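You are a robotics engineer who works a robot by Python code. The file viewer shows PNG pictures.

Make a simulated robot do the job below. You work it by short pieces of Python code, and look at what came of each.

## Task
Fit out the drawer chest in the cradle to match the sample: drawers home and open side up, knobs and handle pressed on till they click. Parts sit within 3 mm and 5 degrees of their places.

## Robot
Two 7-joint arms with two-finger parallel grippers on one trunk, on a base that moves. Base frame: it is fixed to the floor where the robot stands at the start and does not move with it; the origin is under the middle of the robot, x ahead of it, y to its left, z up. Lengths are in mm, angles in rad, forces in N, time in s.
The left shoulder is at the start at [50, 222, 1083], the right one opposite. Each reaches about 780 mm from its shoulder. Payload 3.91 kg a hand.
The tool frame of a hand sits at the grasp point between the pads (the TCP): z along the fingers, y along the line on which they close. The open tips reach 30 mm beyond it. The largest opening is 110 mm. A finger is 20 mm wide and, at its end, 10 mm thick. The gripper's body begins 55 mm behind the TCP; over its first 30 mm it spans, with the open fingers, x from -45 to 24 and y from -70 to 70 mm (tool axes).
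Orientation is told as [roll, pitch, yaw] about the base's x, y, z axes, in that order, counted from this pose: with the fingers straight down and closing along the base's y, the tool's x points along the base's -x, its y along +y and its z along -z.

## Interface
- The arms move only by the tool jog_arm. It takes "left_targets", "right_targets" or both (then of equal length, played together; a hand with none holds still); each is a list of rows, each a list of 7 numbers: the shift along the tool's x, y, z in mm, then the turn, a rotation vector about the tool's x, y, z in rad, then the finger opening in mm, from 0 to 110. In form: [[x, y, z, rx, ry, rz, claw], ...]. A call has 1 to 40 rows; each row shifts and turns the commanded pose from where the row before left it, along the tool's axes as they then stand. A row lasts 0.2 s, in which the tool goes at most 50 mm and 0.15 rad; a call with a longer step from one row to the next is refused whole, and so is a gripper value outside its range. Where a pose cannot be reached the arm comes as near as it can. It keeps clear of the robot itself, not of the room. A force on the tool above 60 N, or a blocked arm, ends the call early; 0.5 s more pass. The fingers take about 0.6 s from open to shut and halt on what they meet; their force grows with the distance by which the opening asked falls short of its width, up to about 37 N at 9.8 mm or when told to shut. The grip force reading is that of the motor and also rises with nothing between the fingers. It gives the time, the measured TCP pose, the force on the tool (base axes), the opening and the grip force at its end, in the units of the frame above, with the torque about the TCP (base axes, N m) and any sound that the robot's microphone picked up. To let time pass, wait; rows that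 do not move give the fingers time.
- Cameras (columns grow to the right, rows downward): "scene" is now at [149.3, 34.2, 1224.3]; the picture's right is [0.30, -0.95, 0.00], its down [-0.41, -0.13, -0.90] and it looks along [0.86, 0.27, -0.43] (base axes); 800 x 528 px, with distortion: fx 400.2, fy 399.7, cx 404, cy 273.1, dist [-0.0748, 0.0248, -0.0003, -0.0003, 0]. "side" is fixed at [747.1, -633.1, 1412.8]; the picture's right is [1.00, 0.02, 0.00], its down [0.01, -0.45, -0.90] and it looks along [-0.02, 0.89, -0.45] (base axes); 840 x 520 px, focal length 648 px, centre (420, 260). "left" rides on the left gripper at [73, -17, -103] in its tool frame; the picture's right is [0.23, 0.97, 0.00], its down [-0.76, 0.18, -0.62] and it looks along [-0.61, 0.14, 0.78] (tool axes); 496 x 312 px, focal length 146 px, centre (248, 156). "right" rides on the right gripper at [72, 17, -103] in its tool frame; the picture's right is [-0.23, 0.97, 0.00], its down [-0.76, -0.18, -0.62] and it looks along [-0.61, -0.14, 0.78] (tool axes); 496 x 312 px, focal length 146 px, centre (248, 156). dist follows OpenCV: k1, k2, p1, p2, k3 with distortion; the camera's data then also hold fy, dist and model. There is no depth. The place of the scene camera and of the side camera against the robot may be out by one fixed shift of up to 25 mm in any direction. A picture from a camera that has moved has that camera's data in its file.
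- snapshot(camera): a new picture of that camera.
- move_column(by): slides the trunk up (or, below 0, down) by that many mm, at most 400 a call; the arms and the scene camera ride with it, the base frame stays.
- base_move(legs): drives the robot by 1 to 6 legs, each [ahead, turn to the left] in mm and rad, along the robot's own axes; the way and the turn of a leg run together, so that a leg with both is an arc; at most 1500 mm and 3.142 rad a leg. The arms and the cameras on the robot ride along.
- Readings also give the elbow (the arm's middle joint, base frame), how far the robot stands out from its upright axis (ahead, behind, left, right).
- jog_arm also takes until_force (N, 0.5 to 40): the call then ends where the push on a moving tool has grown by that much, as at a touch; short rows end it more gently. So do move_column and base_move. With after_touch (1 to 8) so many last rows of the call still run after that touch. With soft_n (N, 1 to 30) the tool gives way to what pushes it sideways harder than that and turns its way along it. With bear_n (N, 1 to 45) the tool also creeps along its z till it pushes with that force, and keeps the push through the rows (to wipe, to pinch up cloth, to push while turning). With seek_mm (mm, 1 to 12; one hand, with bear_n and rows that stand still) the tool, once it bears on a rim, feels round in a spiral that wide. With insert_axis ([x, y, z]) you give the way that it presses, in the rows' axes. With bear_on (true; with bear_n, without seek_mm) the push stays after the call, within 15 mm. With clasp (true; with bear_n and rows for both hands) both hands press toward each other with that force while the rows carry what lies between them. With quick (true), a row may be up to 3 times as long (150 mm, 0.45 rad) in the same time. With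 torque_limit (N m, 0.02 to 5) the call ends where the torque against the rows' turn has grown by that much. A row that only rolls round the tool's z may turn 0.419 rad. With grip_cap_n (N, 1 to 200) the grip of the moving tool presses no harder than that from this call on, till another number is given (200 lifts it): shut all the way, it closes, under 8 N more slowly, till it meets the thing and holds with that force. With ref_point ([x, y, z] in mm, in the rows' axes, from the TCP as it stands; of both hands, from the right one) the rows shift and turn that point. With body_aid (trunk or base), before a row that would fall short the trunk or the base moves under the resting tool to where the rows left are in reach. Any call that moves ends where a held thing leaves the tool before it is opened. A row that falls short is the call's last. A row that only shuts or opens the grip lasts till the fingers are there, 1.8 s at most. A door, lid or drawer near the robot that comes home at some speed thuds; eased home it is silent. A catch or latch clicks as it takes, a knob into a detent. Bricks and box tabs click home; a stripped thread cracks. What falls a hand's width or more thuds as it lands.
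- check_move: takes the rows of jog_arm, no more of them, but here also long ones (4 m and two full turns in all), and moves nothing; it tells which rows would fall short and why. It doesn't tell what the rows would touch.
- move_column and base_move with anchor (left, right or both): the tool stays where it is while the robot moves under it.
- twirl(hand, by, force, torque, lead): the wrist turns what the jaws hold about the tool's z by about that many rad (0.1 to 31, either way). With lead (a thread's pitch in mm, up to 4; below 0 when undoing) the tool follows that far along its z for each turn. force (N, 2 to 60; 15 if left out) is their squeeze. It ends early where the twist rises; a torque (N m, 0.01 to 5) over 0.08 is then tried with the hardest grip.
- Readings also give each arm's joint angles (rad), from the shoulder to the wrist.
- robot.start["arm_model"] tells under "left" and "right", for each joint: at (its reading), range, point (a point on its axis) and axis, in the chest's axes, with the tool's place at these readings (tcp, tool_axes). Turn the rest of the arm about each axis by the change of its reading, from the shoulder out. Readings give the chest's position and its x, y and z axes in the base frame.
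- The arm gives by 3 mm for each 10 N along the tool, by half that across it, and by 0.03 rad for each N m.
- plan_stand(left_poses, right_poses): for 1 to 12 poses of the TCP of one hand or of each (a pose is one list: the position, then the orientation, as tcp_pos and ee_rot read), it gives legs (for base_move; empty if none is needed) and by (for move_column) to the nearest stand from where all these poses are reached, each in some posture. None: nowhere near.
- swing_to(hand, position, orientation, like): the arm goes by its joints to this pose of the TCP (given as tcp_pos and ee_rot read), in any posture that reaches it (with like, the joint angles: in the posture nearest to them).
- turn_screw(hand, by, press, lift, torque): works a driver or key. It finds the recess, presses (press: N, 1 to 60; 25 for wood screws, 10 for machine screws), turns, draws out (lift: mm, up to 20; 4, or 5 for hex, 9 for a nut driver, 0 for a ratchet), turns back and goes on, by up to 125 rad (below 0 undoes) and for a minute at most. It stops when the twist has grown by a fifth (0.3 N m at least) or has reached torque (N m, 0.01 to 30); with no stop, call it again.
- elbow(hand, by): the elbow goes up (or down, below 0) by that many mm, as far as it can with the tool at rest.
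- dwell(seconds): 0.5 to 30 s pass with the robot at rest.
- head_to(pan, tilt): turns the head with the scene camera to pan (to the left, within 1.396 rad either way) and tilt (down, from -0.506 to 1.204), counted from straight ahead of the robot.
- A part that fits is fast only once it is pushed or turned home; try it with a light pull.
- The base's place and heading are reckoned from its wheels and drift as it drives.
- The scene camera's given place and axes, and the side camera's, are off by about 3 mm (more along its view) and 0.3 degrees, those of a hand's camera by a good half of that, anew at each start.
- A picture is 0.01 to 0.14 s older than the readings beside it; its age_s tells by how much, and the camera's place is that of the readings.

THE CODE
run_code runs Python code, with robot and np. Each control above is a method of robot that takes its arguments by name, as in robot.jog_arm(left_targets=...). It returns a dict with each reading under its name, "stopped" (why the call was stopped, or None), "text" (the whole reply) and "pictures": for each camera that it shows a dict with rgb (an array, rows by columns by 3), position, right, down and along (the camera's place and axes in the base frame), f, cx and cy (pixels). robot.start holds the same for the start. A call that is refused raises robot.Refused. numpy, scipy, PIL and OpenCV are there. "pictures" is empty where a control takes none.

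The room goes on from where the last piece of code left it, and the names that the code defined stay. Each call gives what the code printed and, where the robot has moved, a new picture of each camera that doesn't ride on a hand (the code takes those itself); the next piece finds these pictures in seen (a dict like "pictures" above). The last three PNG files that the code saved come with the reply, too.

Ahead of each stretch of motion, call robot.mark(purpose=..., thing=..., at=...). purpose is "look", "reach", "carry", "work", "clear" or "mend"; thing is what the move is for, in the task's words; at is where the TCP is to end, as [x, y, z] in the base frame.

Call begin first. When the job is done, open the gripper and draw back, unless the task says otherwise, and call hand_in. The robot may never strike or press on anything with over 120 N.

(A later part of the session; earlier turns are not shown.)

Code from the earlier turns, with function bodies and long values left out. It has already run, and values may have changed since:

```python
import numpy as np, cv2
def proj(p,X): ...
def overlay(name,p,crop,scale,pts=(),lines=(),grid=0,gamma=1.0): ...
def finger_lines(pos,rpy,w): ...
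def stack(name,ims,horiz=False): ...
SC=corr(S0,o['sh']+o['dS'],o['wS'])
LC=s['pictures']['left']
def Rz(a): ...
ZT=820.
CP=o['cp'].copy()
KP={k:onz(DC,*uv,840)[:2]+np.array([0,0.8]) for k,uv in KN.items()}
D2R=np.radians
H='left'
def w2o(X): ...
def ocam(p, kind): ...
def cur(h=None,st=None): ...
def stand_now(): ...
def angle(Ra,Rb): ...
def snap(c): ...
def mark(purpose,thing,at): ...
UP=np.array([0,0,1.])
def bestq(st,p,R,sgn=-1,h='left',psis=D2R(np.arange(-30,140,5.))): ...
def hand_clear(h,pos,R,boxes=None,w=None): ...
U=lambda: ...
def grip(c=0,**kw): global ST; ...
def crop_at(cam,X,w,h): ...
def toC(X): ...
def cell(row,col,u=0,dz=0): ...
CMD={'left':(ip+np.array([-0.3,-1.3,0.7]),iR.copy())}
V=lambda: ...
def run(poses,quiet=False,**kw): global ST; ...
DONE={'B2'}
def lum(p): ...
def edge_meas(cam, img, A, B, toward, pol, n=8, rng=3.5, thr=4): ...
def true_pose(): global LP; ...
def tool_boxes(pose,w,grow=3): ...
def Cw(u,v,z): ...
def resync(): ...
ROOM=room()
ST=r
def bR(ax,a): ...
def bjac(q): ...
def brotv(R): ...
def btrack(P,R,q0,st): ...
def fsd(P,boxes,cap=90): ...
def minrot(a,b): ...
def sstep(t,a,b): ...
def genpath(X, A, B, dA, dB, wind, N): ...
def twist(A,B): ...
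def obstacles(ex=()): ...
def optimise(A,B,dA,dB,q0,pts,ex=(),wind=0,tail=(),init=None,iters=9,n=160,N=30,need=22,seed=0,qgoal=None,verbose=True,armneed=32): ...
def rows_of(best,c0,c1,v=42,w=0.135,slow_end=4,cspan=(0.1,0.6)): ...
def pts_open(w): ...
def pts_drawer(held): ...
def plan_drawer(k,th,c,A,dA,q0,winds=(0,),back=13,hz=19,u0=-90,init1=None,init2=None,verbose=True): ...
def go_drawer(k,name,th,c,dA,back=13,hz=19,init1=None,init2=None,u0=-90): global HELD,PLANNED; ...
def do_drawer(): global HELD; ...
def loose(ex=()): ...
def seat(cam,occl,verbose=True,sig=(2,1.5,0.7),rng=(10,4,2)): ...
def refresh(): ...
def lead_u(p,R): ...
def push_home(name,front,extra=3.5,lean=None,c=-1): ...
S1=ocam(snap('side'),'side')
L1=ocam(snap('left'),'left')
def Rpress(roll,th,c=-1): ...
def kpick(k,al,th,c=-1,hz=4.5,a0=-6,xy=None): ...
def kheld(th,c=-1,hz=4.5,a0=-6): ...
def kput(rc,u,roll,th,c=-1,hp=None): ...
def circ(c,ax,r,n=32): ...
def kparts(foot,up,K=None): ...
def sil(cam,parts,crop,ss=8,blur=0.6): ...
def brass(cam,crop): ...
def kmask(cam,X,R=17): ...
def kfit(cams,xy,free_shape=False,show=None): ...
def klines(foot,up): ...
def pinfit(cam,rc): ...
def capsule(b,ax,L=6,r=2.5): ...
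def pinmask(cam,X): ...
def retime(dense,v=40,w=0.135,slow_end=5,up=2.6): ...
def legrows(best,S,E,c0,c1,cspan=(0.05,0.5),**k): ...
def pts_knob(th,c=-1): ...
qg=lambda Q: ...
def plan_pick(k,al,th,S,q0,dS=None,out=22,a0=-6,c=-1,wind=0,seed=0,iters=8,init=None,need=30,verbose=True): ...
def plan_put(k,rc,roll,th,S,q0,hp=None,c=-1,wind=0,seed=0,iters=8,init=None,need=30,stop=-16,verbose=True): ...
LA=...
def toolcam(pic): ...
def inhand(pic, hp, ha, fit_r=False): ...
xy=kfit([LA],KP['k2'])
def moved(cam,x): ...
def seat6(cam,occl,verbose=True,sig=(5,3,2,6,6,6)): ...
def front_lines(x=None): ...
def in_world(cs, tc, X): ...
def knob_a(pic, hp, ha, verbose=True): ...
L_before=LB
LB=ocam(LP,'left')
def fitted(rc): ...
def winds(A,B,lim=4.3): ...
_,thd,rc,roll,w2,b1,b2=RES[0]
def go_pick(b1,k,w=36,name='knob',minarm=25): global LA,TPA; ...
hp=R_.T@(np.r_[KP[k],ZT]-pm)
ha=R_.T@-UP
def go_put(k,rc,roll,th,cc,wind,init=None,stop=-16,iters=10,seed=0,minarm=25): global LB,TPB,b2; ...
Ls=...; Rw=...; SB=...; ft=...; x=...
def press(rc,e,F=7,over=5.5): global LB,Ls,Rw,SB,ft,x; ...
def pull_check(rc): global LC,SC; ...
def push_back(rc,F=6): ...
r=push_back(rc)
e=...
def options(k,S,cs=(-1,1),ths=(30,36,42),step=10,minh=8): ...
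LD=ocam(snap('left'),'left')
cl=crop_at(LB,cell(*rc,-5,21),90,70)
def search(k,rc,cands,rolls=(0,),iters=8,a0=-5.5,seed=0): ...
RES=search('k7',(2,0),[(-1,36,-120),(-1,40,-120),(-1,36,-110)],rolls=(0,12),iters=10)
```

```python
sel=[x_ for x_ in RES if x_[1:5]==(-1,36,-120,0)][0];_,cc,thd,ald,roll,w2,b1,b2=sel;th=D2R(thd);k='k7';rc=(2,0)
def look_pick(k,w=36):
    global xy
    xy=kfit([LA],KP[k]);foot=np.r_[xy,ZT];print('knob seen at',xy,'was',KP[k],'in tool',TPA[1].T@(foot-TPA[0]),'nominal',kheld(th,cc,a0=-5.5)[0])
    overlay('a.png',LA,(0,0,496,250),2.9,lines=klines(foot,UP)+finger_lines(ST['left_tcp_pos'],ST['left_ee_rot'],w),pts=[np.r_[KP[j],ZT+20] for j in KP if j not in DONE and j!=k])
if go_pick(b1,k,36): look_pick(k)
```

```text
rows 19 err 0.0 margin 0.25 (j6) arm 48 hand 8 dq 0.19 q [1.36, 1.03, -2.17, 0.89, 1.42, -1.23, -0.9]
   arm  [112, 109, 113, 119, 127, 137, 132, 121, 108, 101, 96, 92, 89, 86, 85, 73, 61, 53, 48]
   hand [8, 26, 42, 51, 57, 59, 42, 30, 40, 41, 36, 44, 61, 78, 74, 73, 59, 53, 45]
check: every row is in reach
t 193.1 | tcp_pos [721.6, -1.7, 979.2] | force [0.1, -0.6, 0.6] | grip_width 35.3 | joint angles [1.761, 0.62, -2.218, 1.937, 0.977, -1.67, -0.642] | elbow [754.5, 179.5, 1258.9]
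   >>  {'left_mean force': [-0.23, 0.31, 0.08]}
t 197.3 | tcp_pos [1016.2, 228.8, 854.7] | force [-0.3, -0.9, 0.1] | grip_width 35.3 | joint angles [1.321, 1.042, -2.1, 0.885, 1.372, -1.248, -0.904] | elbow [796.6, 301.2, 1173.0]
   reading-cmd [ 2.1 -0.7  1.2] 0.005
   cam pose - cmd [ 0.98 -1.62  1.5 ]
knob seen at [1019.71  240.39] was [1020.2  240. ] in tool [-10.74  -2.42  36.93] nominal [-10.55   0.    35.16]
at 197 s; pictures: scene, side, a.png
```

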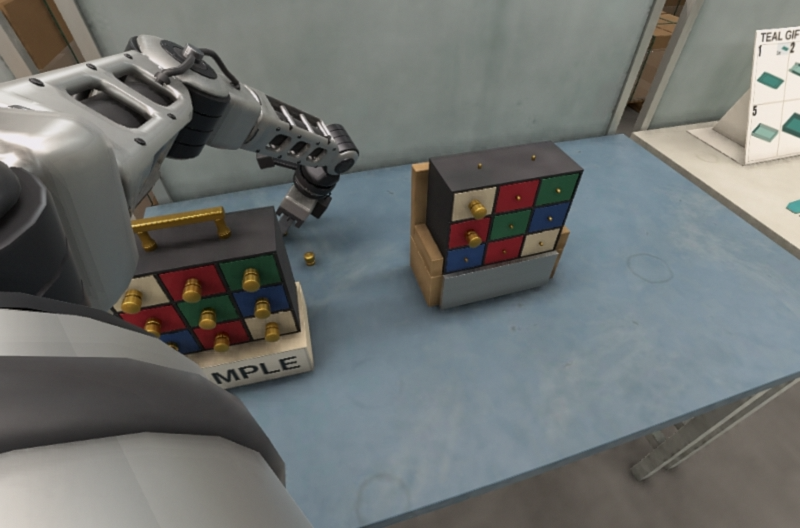

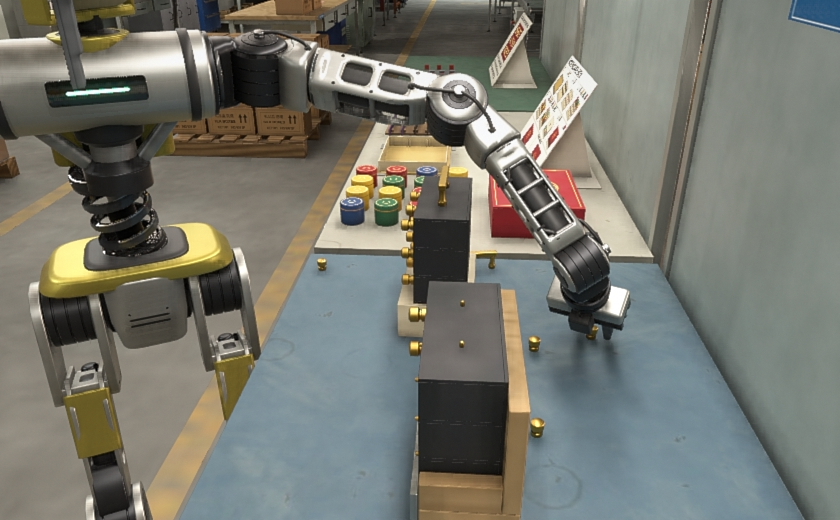

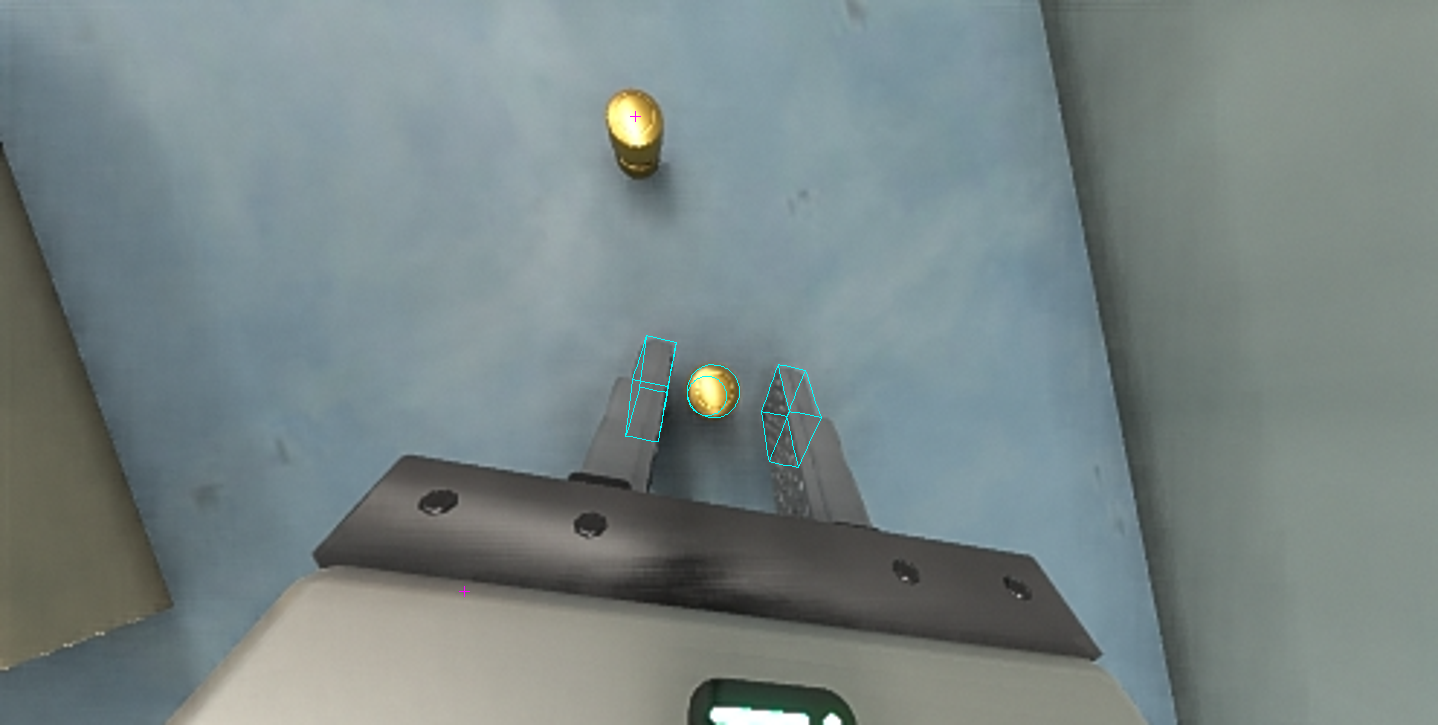

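```python
def take(k,xy,fix=True):
    global hp,ha
    foot=np.r_[xy,ZT];h0=TPA[1].T@(foot-TPA[0]);p,R=CMD[H];zm=(TPA[0][2]+cur()[0][2])/2
    if abs(h0[1])>1.6 and fix:
        p2=p+R[:,1]*h0[1];run([(p2,R,27),(p2,R,0),(p2,R,0)]);r=ST
    else: r=grip(0)
    assert 15<r['left_grip_width']<18 and r['left_grasp_force']>33,(r['left_grip_width'],r['left_grasp_force'])
    tp=true_pose();zm=(2*zm+tp[0][2]+cur()[0][2])/4
    ha=(TPA[1].T@-UP+cur()[1].T@-UP)/2;hp=h0+ha*(zm-TPA[0][2]);hp[1]=0;DONE.add(k);resync();print('held',hp,ha)
def look_put(rc):
    global Ls,x,ft,Rw,SB,e
    Ls,x=seat6(LB,tool_boxes(TPB,17,grow=2));ft,Rw=in_world(Ls,toolcam(LP),hp);e=toC(ft)-toC(cell(*rc,0,21));e[1]-=x[6+3*rc[0]+rc[1]]
    print('foot from pin',e,'by reading',toC(cur()[0]+cur()[1]@hp)-toC(cell(*rc,0,21)),'axis',Rz(CP[3]).T@Rw@ha)
    SB=ocam(snap('side'),'side')
    stack('a.png',[overlay(None,Ls,crop_at(Ls,ft,80,75),11,lines=klines(ft,-Rw@ha)+front_lines(x)),overlay(None,SB,crop_at(SB,ft,55,75),11,lines=klines(ft,-Rw@ha)+[(cell(r_,c,0,21),cell(r_,c,-6,21)) for r_ in range(3) for c in range(3)])],True)
KP['k6']=kfit([LA],KP['k6']);print('k6',KP['k6'])
take(k,xy)
if go_put(k,rc,0,th,cc,w2,init=(b2['x'][2:5],b2['x'][5:8])): look_put(rc)
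```

```text
k6 [1024.17  330.13]
t 198.2 | tcp_pos [1013.7, 230.1, 855.7] | force [0.2, 0.4, 0.8] | grip_width 16.5 | joint angles [1.326, 1.054, -2.101, 0.909, 1.363, -1.25, -0.89] | elbow [798.0, 302.7, 1177.6]
   >>  {'left_mean force': [0.02, -0.27, 0.32]}
   reading-cmd [ 1.7 -0.6  2.2] 0.005
   cmd resynced by [ 1.1  -1.22  2.13]
held [-10.87   0.    37.11] [-0.59 -0.    0.81]
cost 42 T 33 margin 0.25 arm 64 hand slack 2 err 0.0 |q6| 1.33 [1.61, 0.5, -2.3, 1.82, 0.87, -1.68, 2.62]
rows 26 err 0.0 margin 0.25 (j6) arm 56 hand 12 dq 0.22 q [1.61, 0.46, -2.29, 1.83, 0.9, -1.71, 2.67]
   arm  [56, 69, 79, 85, 93, 102, 109, 117, 125, 130, 133, 136, 137, 135, 130, 126, 122, 118, 114, 110, 106, 103, 100, 99, 101, 103]
   hand [60, 69, 61, 73, 63, 61, 49, 45, 38, 38, 32, 35, 36, 42, 49, 57, 62, 64, 63, 61, 57, 52, 44, 34, 19, 12]
check: every row is in reach
t 203.8 | tcp_pos [702.4, -0.9, 924.2] | force [-0.2, -0.5, -0.9] | grip_width 16.5 | joint angles [1.587, 0.476, -2.258, 1.838, 0.874, -1.731, 2.648] | elbow [728.5, 149.5, 1217.4]
   reading-cmd [ 0.   0.6 -2.3] 0.002
seated by [-3.32 -1.67 -1.81 -0.09  3.12 -5.02] drawer dv [ 0.   0.  -0.  -0.  -0.6 -0.6  0.3  0.5  0.2] grow 0.53 n 75 rms 0.19
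foot from pin [-16.37  -1.26  -2.11] by reading [-13.49   0.61  -2.29] axis [ 1.   -0.01  0.  ]
at 204 s; pictures: scene, side, a.png
```

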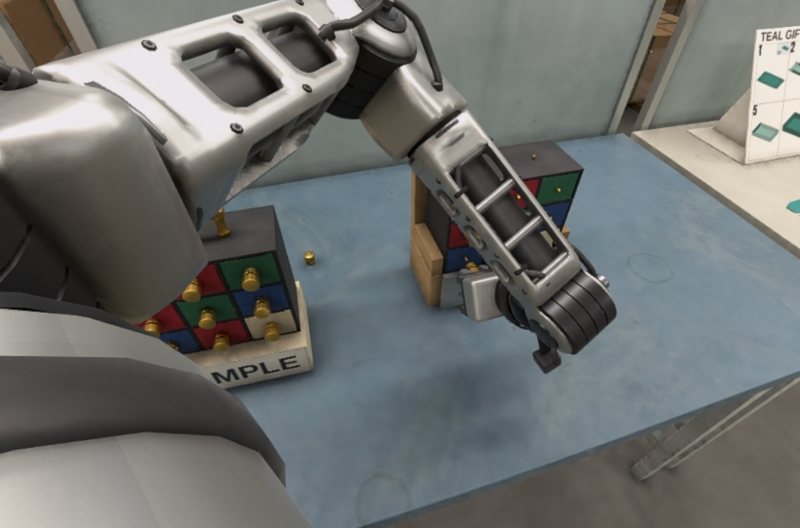

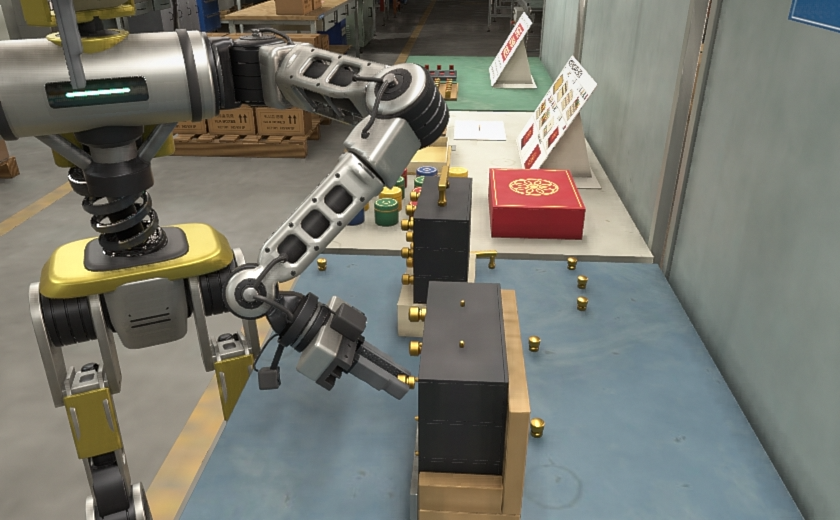

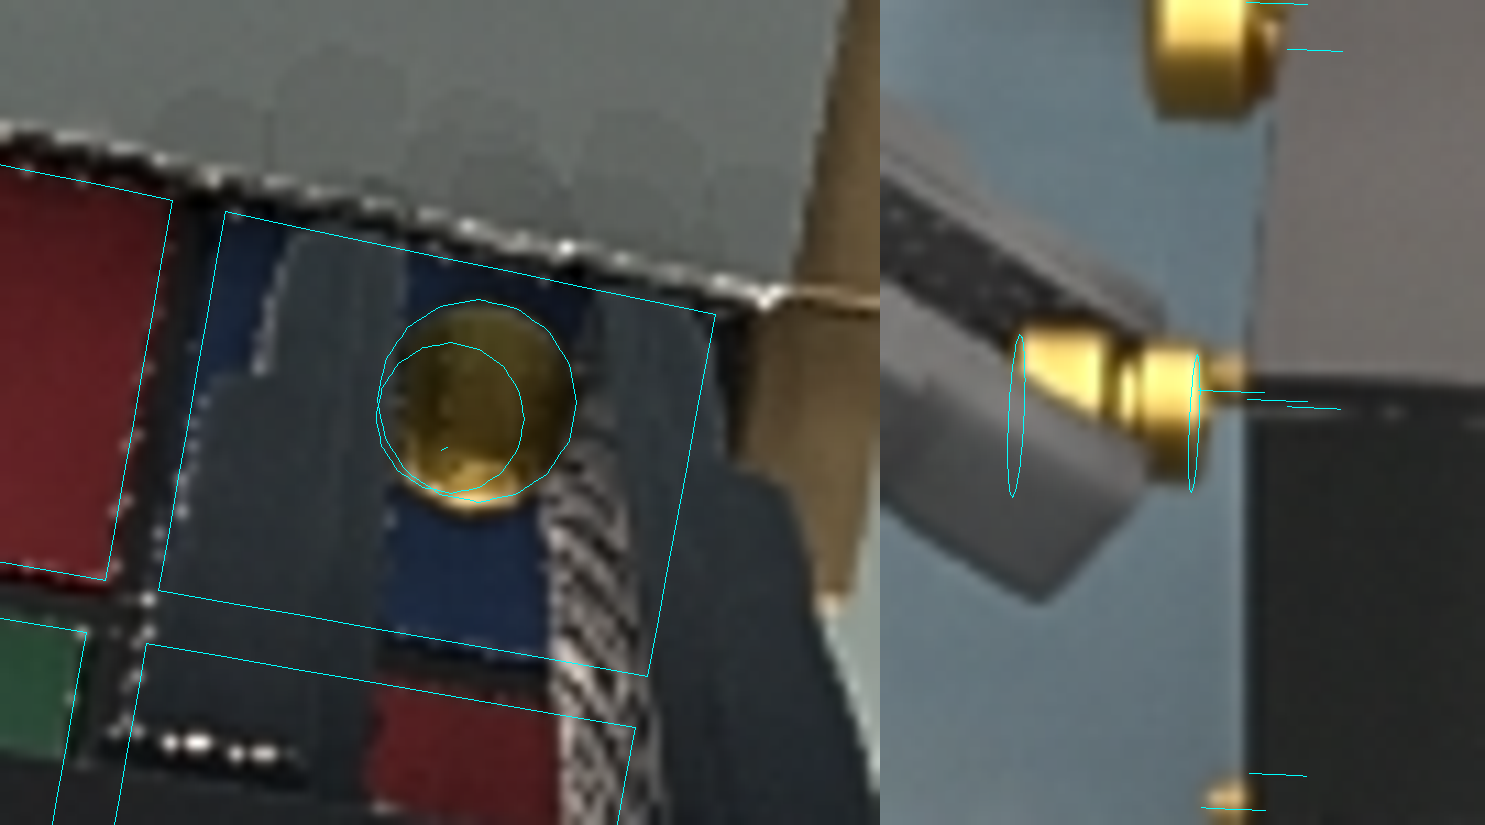

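```python
def press_all(rc,e):
    r=press(rc,e)
    if r.get('heard') and 'snap' in str(r['heard']): pull_check(rc);return True
    stack('a.png',[overlay(None,LB,crop_at(LB,ft,80,70),8),overlay(None,SB,crop_at(SB,ft,60,52),11)],True);return False
press_all(rc,(-16.4,-1.1,-1.6))
```

```text
t 206.0 | tcp_pos [718.6, -0.7, 927.1] | force [-0.9, 0.3, -0.6] | grip_width 16.5 | joint angles [1.552, 0.55, -2.203, 1.833, 0.806, -1.737, 2.576] | elbow [741.4, 162.8, 1210.7]
   >> stopped in row 8 (left hand): the force on the tool changed by as much as was asked; the commanded pose now lies on the row's line, as far along as the tool got {'heard': 'snap'}
   reading-cmd [ 0.   0.6 -1. ] 0.007
went [16.16  1.1   1.6 ] of 16.4 heard: snap
foot from pin [-0.62 -0.43 -0.32]
t 206.7 | tcp_pos [715.6, 0.3, 926.7] | force [-0.2, 0.5, -0.4] | grip_width 16.5 | joint angles [1.545, 0.541, -2.201, 1.836, 0.805, -1.752, 2.588] | elbow [741.2, 161.4, 1207.2]
   reading-cmd [ 1.   1.4 -1.4] 0.004
at 207 s; pictures: scene, side, a.png
```

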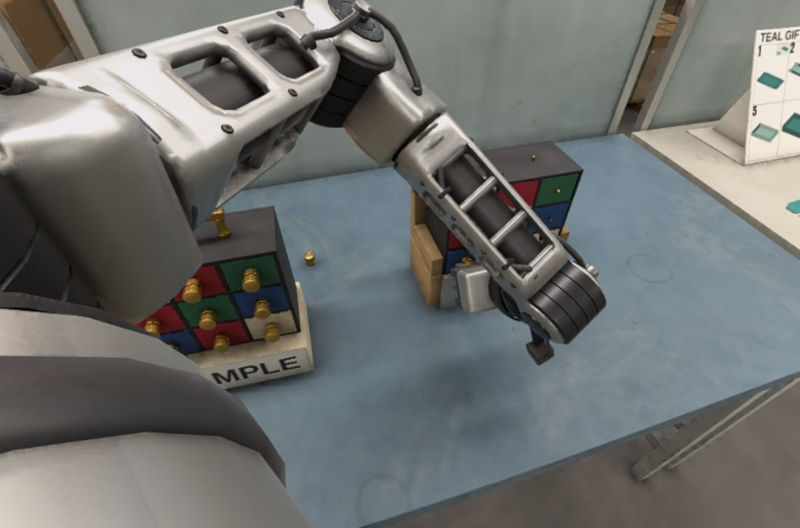

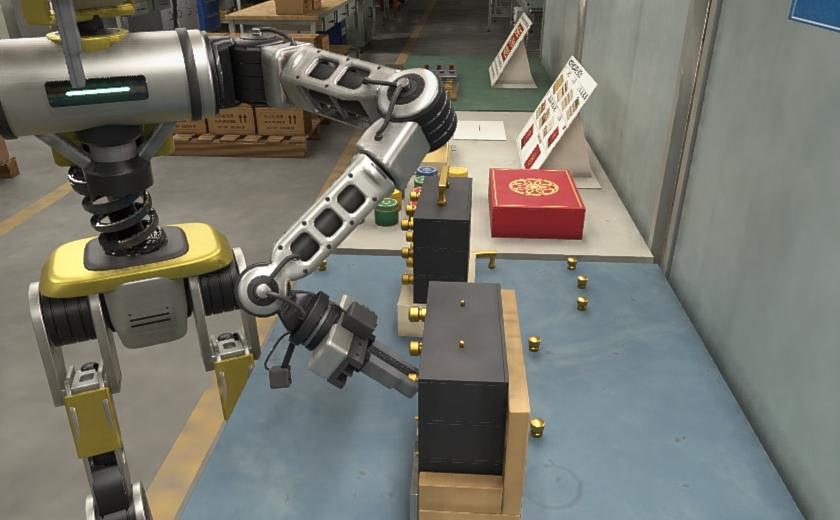

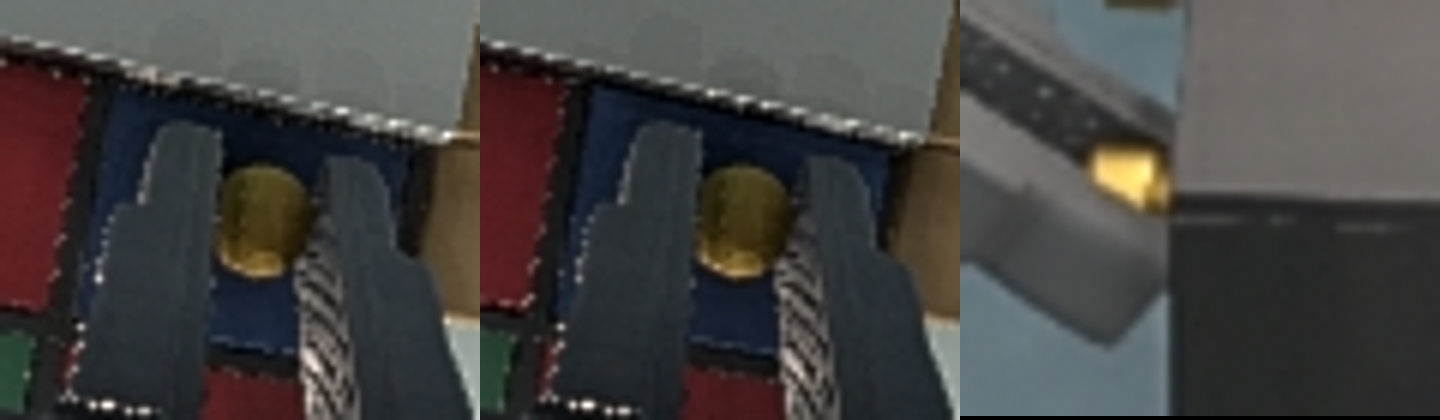

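```python
r=push_back(rc);fitted(rc)
RES=search('k6',(2,1),[(1,34,-120),(1,38,-120),(1,34,-108),(-1,34,-120)],rolls=(0,),iters=10)
```

```text
t 208.3 | tcp_pos [718.1, 0.1, 927.2] | force [-1.6, 0.2, -0.8] | grip_width 16.5 | joint angles [1.545, 0.55, -2.199, 1.833, 0.799, -1.745, 2.58] | elbow [741.3, 165.6, 1209.3]
   >> stopped in row 4 (left hand): the force on the tool changed by as much as was asked; the commanded pose now lies on the row's line, as far along as the tool got {}
   reading-cmd [ 0.1  1.4 -0.9] 0.002
pushed back 3.4526841209656127
k6 1 34 -120 w 0 cost 25 T 24 margin 0.21 arm 52 hand slack 2 err 0.0 |q6| 1.13 [1.38, 1.3, -2.18, 1.09, 1.32, -1.13, 2.22]
     roll 0 w 0 cost 262 T 68 margin 0.02 arm 19 hand slack 2 err 930.7 |q6| 1.07 [1.75, 0.15, -2.55, 1.54, -1.97, 1.4, 2.64]
k6 1 38 -120 w 0 cost 25 T 24 margin 0.23 arm 46 hand slack 1 err 0.0 |q6| 1.17 [1.35, 1.27, -2.18, 1.09, 1.27, -1.17, 2.27]
     roll 0 w 0 cost 272 T 41 margin 0.02 arm -13 hand slack 2 err 489.9 |q6| 1.25 [0.45, -0.38, 0.33, 1.56, -1.34, -1.29, 2.98]
k6 1 34 -108 w 0 cost 26 T 26 margin 0.23 arm 52 hand slack 0 err 0.0 |q6| 1.22 [1.28, 1.22, -2.09, 0.91, 1.45, -1.22, 2.25]
     roll 0 w 0 cost 239 T 61 margin 0.02 arm 50 hand slack 2 err 866.3 |q6| 0.83 [1.75, 0.15, -2.55, 1.54, -1.97, 1.4, 2.64]
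k6 -1 34 -120 w 0 cost 34 T 34 margin 0.23 arm 52 hand slack 2 err 0.0 |q6| 1.13 [1.37, 1.3, -2.17, 1.09, 1.32, -1.13, -0.92]
     roll 0 w 0 cost 38 T 35 margin 0.25 arm 66 hand slack 2 err 0.0 |q6| 1.25 [1.54, 0.37, -2.21, 1.54, 0.87, -1.66, 2.49]
[(73, -1, 34, -120, 0, 0), (265, 1, 34, -108, 0, 0), (287, 1, 34, -120, 0, 0), (297, 1, 38, -120, 0, 0)]
at 208 s; pictures: scene, side
```

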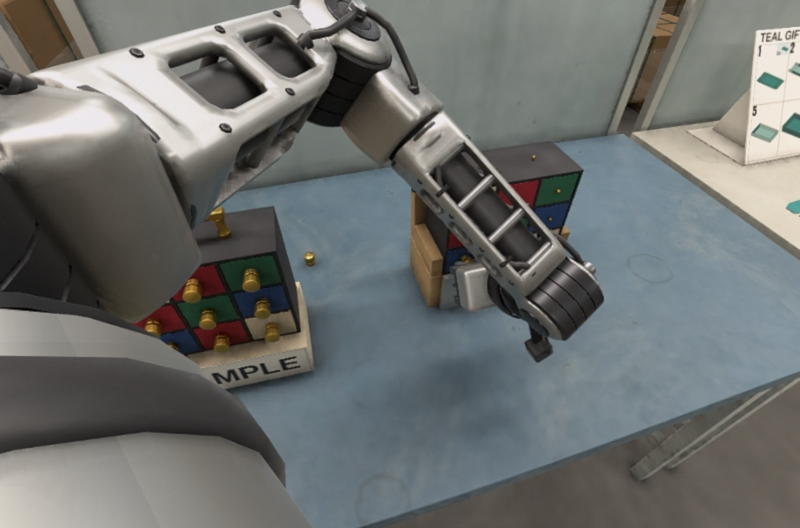

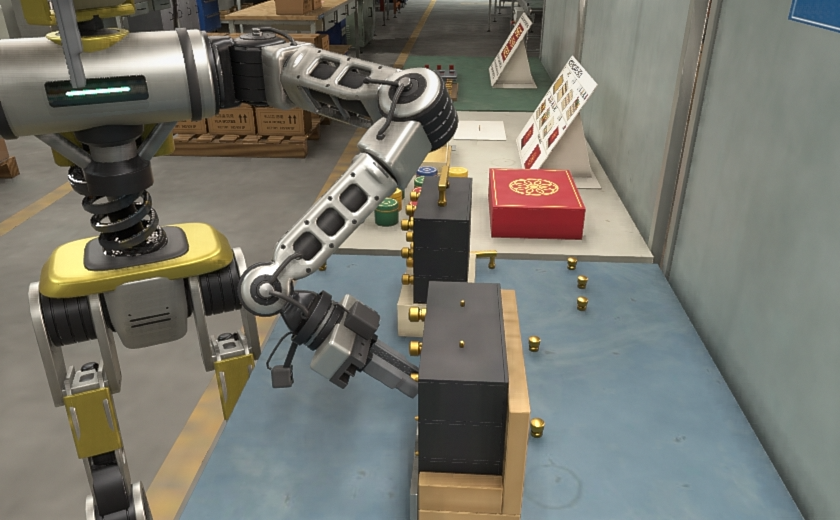

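```python
RES=search('k6',(2,1),[(-1,36,-115),(-1,34,-108),(-1,34,125)],rolls=(8,),iters=11)+RES
RES.sort(key=lambda a:a[0]);_,cc,thd,ald,roll,w2,b1,b2=RES[0];print(RES[0][:6]);th=D2R(thd);k='k6';rc=(2,1)
if b1['arm']>40 and ald<0 and go_pick(b1,k,36): look_pick(k)
```

```text
k6 -1 36 -115 w 0 cost 33 T 33 margin 0.23 arm 52 hand slack 2 err 0.0 |q6| 1.18 [1.34, 1.25, -2.17, 1.02, 1.36, -1.18, -0.88]
     roll 8 w 0 cost 38 T 34 margin 0.26 arm 66 hand slack 2 err 0.0 |q6| 1.30 [1.55, 0.34, -2.2, 1.47, 0.97, -1.66, 2.33]
k6 -1 34 -108 w 0 cost 32 T 32 margin 0.23 arm 54 hand slack 2 err 0.0 |q6| 1.20 [1.32, 1.21, -2.16, 0.91, 1.49, -1.2, -0.89]
     roll 8 w 0 cost 37 T 33 margin 0.25 arm 66 hand slack 2 err 0.0 |q6| 1.28 [1.54, 0.32, -2.22, 1.46, 0.96, -1.68, 2.35]
k6 -1 34 125 w 0 cost 107 T 37 margin 0.16 arm -4 hand slack 2 err 0.0 |q6| 0.94 [2.58, 2.26, -2.4, 1.19, 1.4, -0.94, 2.41]
     roll 8 w 0 cost 44 T 38 margin 0.25 arm 39 hand slack 0 err 0.0 |q6| 1.09 [1.57, 0.3, -2.27, 1.46, 0.99, -1.65, 2.37]
     roll 8 w -1 cost 228 T 69 margin 0.02 arm 33 hand slack 2 err 926.1 |q6| 1.07 [1.56, 0.31, -2.25, 1.46, 0.98, -1.66, 2.36]
[(69, -1, 34, -108, 8, 0), (71, -1, 36, -115, 8, 0), (150, -1, 34, 125, 8, 0), (335, -1, 34, 125, 8, -1)]
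(np.float64(68.98042772053964), -1, 34, -108, 8, 0)
rows 24 err 0.0 margin 0.23 (j6) arm 54 hand 8 dq 0.27 q [1.33, 1.21, -2.17, 0.91, 1.49, -1.2, -0.88]
   arm  [107, 107, 110, 113, 118, 123, 130, 134, 133, 130, 125, 116, 109, 104, 98, 95, 92, 89, 83, 78, 73, 66, 59, 54]
   hand [8, 24, 45, 61, 71, 76, 76, 73, 63, 49, 43, 45, 61, 60, 51, 45, 55, 77, 89, 94, 70, 57, 54, 54]
check: every row is in reach
t 208.9 | tcp_pos [718.8, 0.3, 926.9] | force [-0.3, 0.0, -0.3] | grip_width 36.4 | joint angles [1.546, 0.552, -2.199, 1.831, 0.798, -1.744, 2.576] | elbow [741.3, 165.6, 1209.3]
   >>  {'left_mean force': [-0.49, -0.05, -0.27]}
t 214.1 | tcp_pos [1021.8, 319.5, 853.1] | force [0.4, 0.2, 0.3] | grip_width 36.4 | joint angles [1.281, 1.208, -2.108, 0.897, 1.47, -1.206, -0.89] | elbow [802.8, 352.0, 1180.9]
   reading-cmd [ 1.1  0.1 -0.7] 0.003
   cam pose - cmd [ 0.74  0.2  -1.51]
knob seen at [1023.57  331.33] was [1024.17  330.13] in tool [-9.03 -1.58 34.31] nominal [-10.2    0.    35.29]
at 214 s; pictures: scene, side, a.png
```

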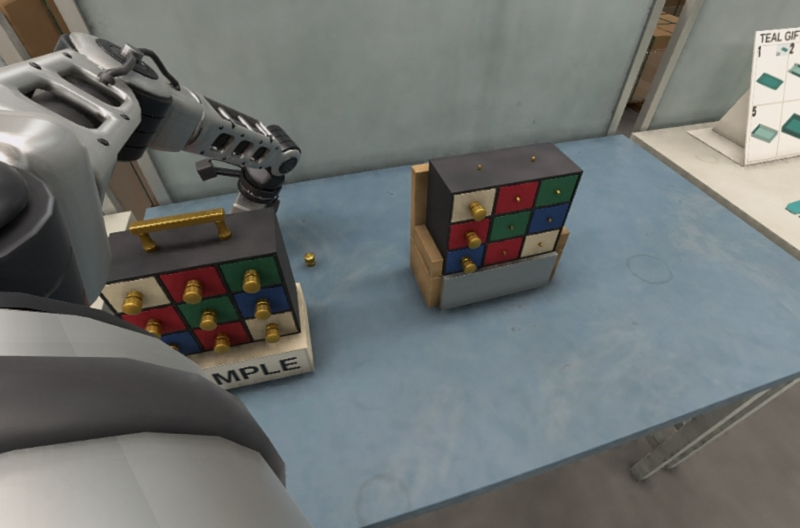

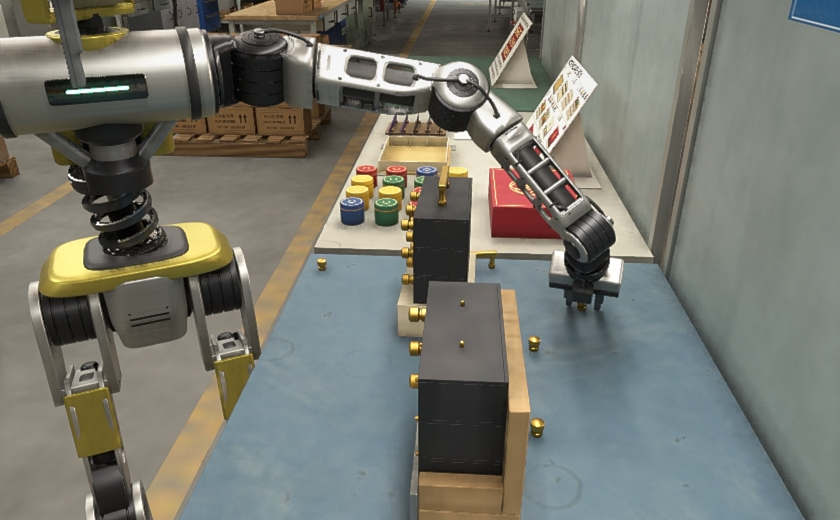

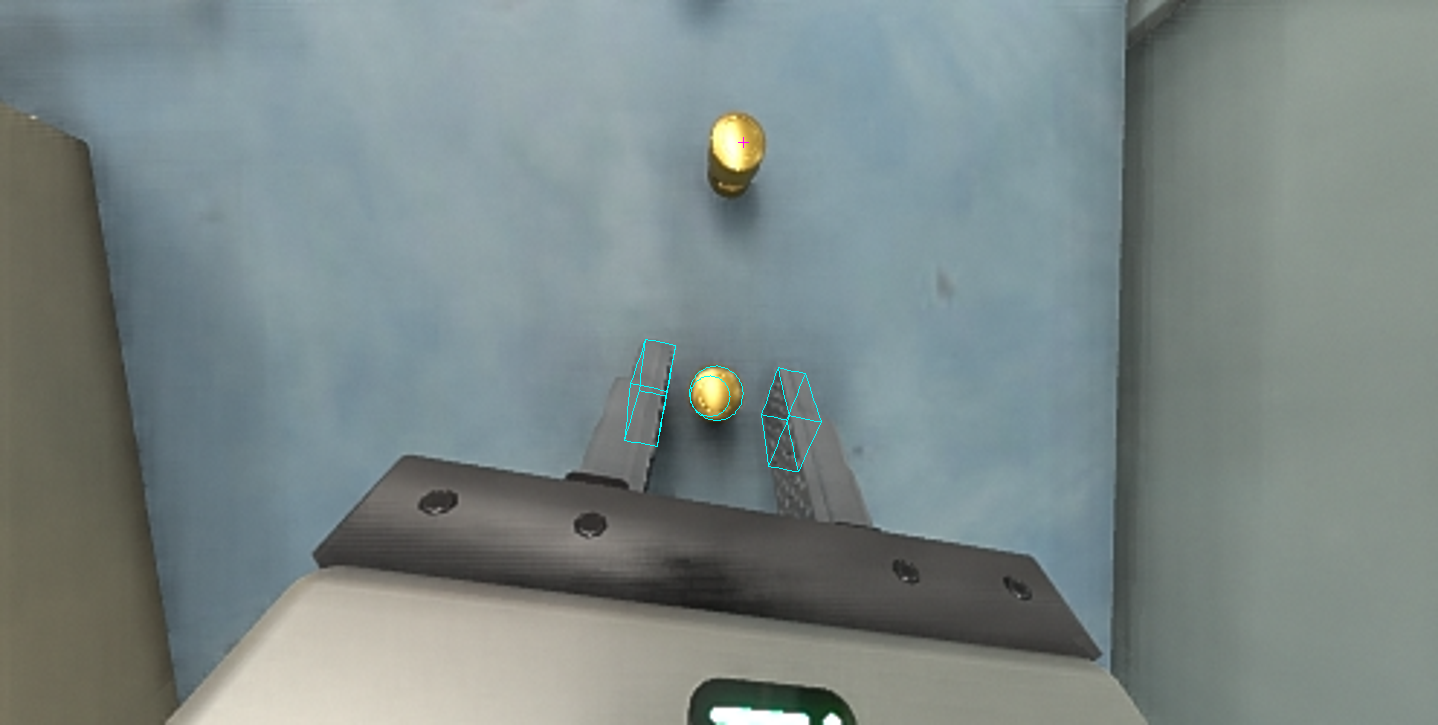

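```python
VB=0.9
def kput(rc,u,roll,th,c=-1,hp=None):
    R=Rpress(roll,th,c);hp=kheld(th,c)[0] if hp is None else hp;return cell(*rc,u,21)+VB*V()-R@hp,R
KP['k5']=kfit([LA],KP['k5']);print('k5',KP['k5'])
take(k,xy)
if go_put(k,rc,D2R(roll),th,cc,w2,init=(b2['x'][2:5],b2['x'][5:8])): look_put(rc)
```

```text
k5 [1040.61  409.09]
t 214.6 | tcp_pos [1021.7, 319.5, 853.0] | force [-0.4, 0.1, -0.7] | grip_width 16.6 | joint angles [1.281, 1.208, -2.107, 0.897, 1.47, -1.204, -0.89] | elbow [802.8, 352.0, 1180.9]
   >>  {'left_mean force': [-0.48, 0.08, -0.14]}
   cmd resynced by [ 0.87 -0.33 -1.22]
held [-9.22  0.   34.59] [-0.56  0.    0.83]
cost 38 T 34 margin 0.25 arm 66 hand slack 2 err 0.0 |q6| 1.29 [1.55, 0.32, -2.23, 1.46, 0.96, -1.67, 2.35]
rows 25 err 0.0 margin 0.26 (j6) arm 60 hand 9 dq 0.24 q [1.54, 0.29, -2.23, 1.48, 0.99, -1.7, 2.38]
   arm  [60, 71, 82, 89, 94, 102, 108, 114, 120, 124, 127, 130, 134, 137, 133, 125, 116, 108, 101, 95, 90, 86, 84, 87, 88]
   hand [55, 71, 108, 95, 78, 64, 69, 66, 56, 45, 40, 36, 44, 53, 66, 82, 89, 88, 82, 74, 60, 48, 32, 17, 9]
check: every row is in reach
t 220.0 | tcp_pos [700.6, -62.1, 924.3] | force [-0.3, -0.5, 0.1] | grip_width 16.5 | joint angles [1.515, 0.309, -2.182, 1.485, 0.942, -1.731, 2.37] | elbow [688.4, 113.5, 1199.7]
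   reading-cmd [-0.6  2.1 -0.8] 0.003
seated by [-3.87 -2.01 -1.98  0.09  1.63 -0.3 ] drawer dv [-0.  -0.   0.  -0.2 -0.  -0.   0.3 -0.  -0. ] grow 0.51 n 54 rms 0.20
foot from pin [-17.87  -0.39  -1.74] by reading [-14.17   2.91  -0.71] axis [1. 0. 0.]
at 220 s; pictures: scene, side, a.png
```

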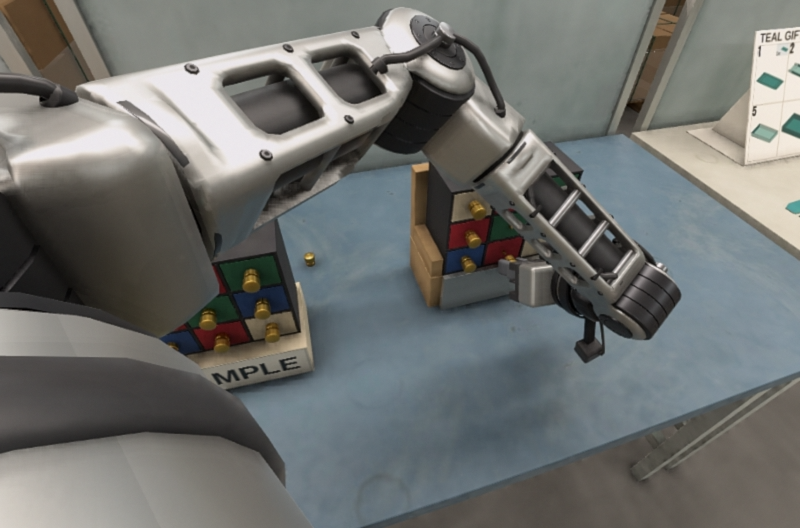

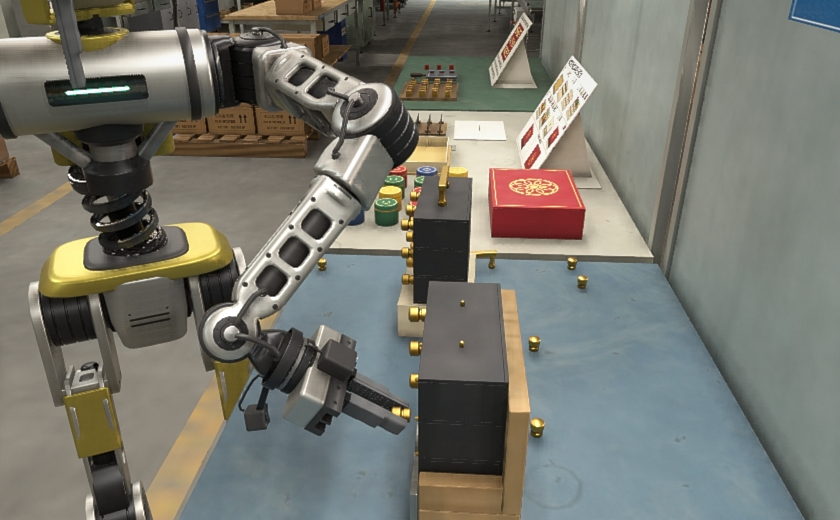

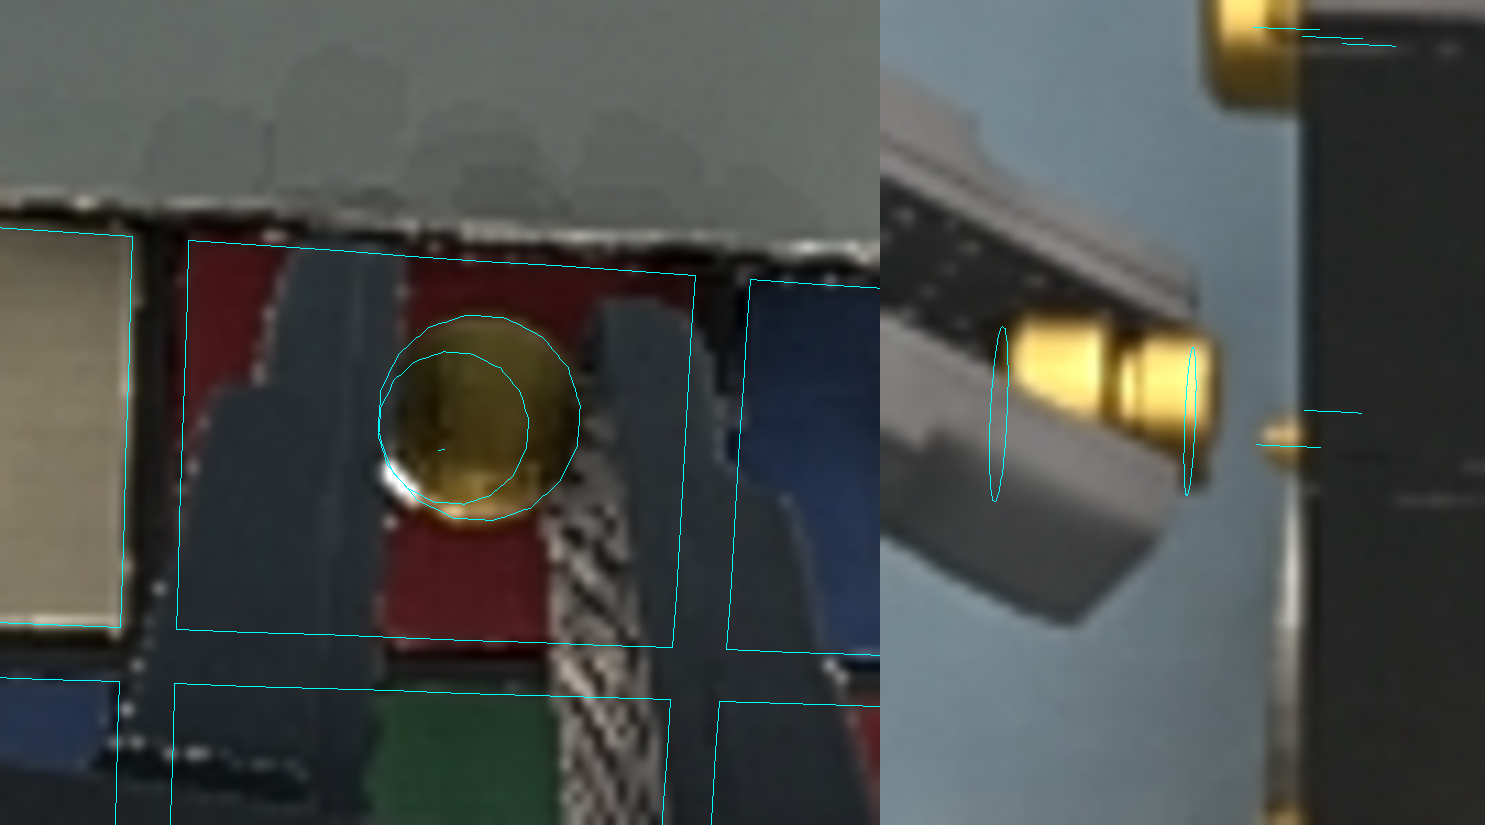

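```python
press_all(rc,(-17.2,-0.4,-1.2))
```

```text
t 222.4 | tcp_pos [715.6, -63.7, 926.2] | force [-2.0, -0.2, -0.5] | grip_width 16.5 | joint angles [1.541, 0.335, -2.204, 1.482, 0.948, -1.693, 2.346] | elbow [696.3, 118.2, 1205.1]
   >> stopped in row 8 (left hand): the force on the tool changed by as much as was asked; the commanded pose now lies on the row's line, as far along as the tool got {'heard': 'snap'}
   reading-cmd [ 0.1  1.  -0.1] 0.005
went [14.37  0.4   1.2 ] of 17.2 heard: snap
foot from pin [-2.04 -0.31 -0.02]
t 223.1 | tcp_pos [713.4, -62.0, 925.8] | force [1.6, -2.3, -0.1] | grip_width 16.5 | joint angles [1.538, 0.33, -2.206, 1.489, 0.942, -1.702, 2.358] | elbow [696.6, 119.3, 1200.4]
   reading-cmd [ 1.9  2.5 -0.5] 0.006
at 223 s; pictures: scene, side, a.png
```

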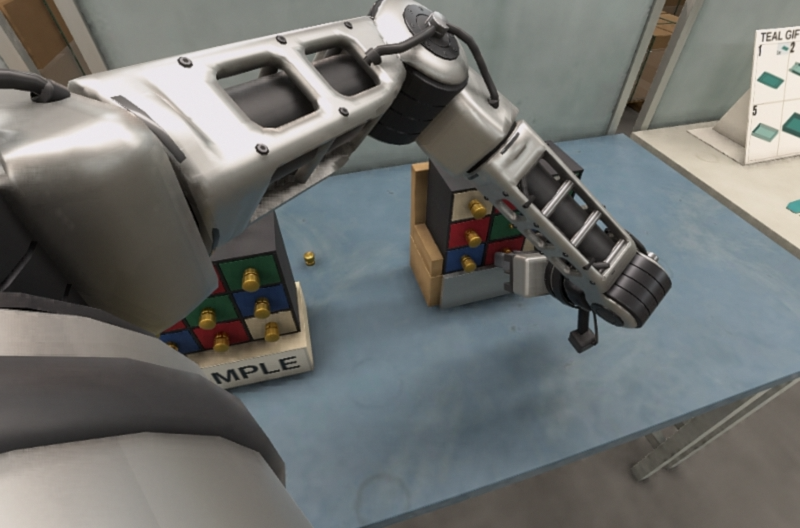

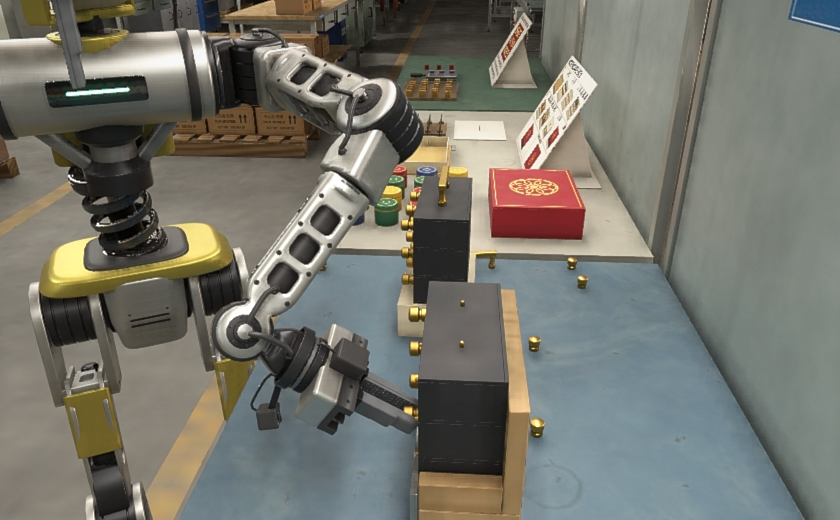

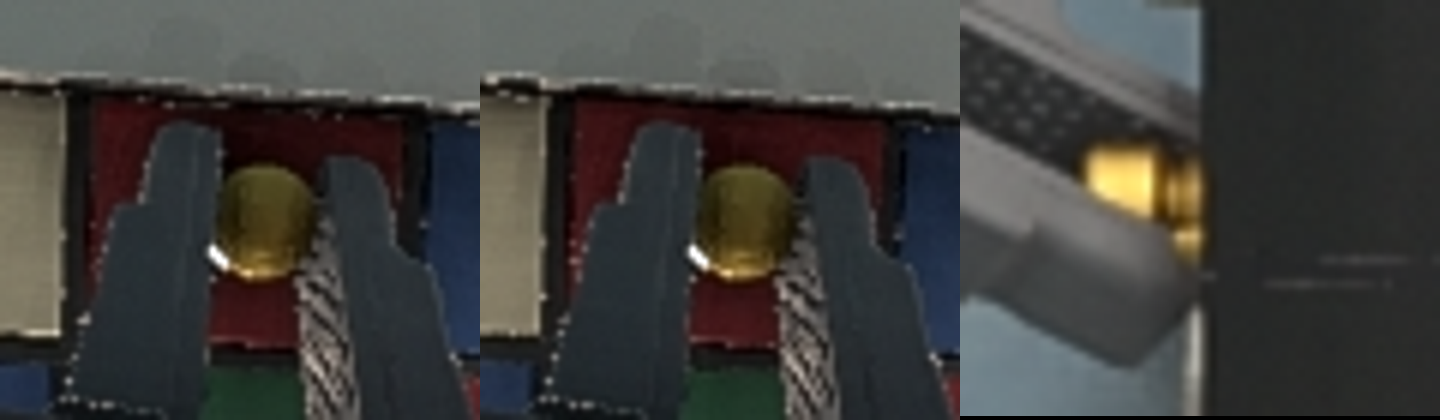

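```python
r=push_back(rc);fitted(rc)
RES=search('k5',(1,1),[(-1,34,-112),(-1,34,-102),(-1,38,-112)],rolls=(8,),iters=12)
```

```text
t 224.6 | tcp_pos [717.0, -64.3, 925.9] | force [-1.5, -0.4, 0.2] | grip_width 16.2 | joint angles [1.536, 0.333, -2.203, 1.482, 0.939, -1.698, 2.349] | elbow [695.8, 117.2, 1203.8]
   >> stopped in row 4 (left hand): the force on the tool changed by as much as was asked; the commanded pose now lies on the row's line, as far along as the tool got {}
   reading-cmd [ 0.   0.5 -0.4] 0.005
pushed back 5.433622863810761
k5 -1 34 -112 w 0 cost 36 T 36 margin 0.26 arm 55 hand slack 0 err 0.0 |q6| 1.07 [1.27, 1.37, -2.15, 0.95, 1.44, -1.07, -1.01]
     roll 8 w 0 cost 46 T 38 margin 0.25 arm 66 hand slack 2 err 0.0 |q6| 1.18 [1.71, 0.32, -2.3, 1.56, 1.09, -1.67, 2.35]
k5 -1 34 -102 w 0 cost 35 T 35 margin 0.27 arm 52 hand slack 2 err 0.0 |q6| 1.14 [1.22, 1.28, -2.15, 0.78, 1.61, -1.14, -1.0]
     roll 8 w 0 cost 43 T 35 margin 0.24 arm 66 hand slack 2 err 0.0 |q6| 1.24 [1.69, 0.34, -2.25, 1.56, 1.05, -1.7, 2.34]
k5 -1 38 -112 w 0 cost 36 T 36 margin 0.29 arm 51 hand slack 2 err 0.0 |q6| 1.11 [1.26, 1.34, -2.15, 0.95, 1.38, -1.11, -0.95]
     roll 8 w 0 cost 41 T 36 margin 0.24 arm 63 hand slack 2 err 0.0 |q6| 1.20 [1.69, 0.38, -2.2, 1.56, 1.07, -1.68, 2.29]
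[(77, -1, 38, -112, 8, 0), (77, -1, 34, -102, 8, 0), (82, -1, 34, -112, 8, 0)]
at 225 s; pictures: scene, side
```

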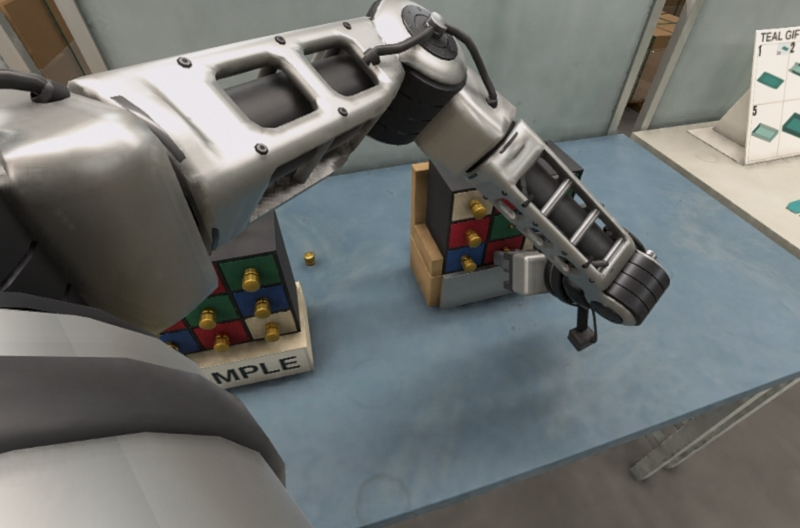

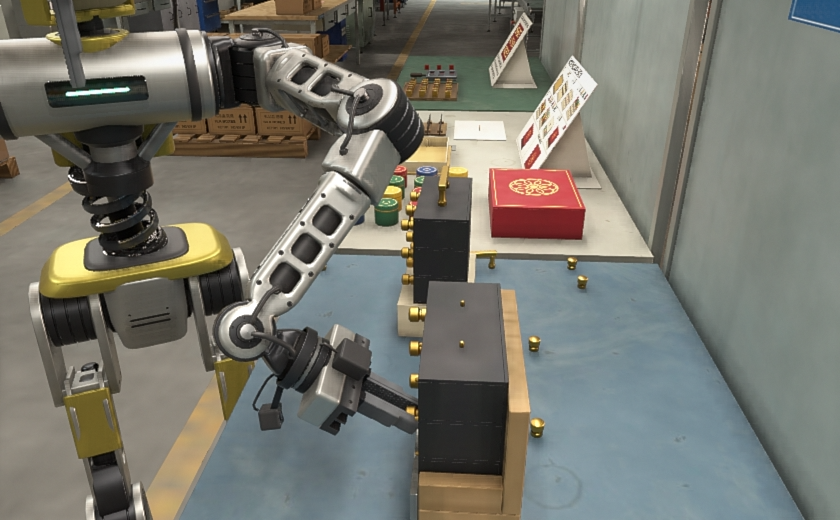

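```python
SN=ocam(snap('side'),'side');cr=(395,270,545,520)
stack('a.png',[overlay(None,S1,cr,4.5,gamma=0.7),overlay(None,SN,cr,4.5,gamma=0.7)],True)
def side_edges(cam):
    img=lum(cam);out=[]
    for nm,A,B,tw in(('top right',Cw(10,-95,0),Cw(75,-95,0),-V()),('top left',Cw(10,95,0),Cw(75,95,0),V()),('top back L',Cw(84,30,0),Cw(84,90,0),U()),('top back R',Cw(84,-90,0),Cw(84,-30,0),U()),('front R',Cw(0,-95,-10),Cw(0,-95,-60),-U()),('back low',Cw(84,-95,-70),Cw(84,-95,-105),U())):
        M=edge_meas(cam,img,A,B,tw,0,n=10,rng=3.5,thr=3)
        out.append((nm,round(float(np.median([(uv-proj(cam,A+(B-A)*t)[0])@nn for t,uv,nn,g in M])),2) if M else None))
    return out
print(side_edges(S1));print(side_edges(SN))
```

```text
[('top right', 0.05), ('top left', 0.15), ('top back L', 0.5), ('top back R', 0.55), ('front R', -0.5), ('back low', 0.4)]
[('top right', 0.0), ('top left', 0.2), ('top back L', 0.5), ('top back R', 0.55), ('front R', -0.4), ('back low', 2.65)]
at 225 s; pictures: a.png
```

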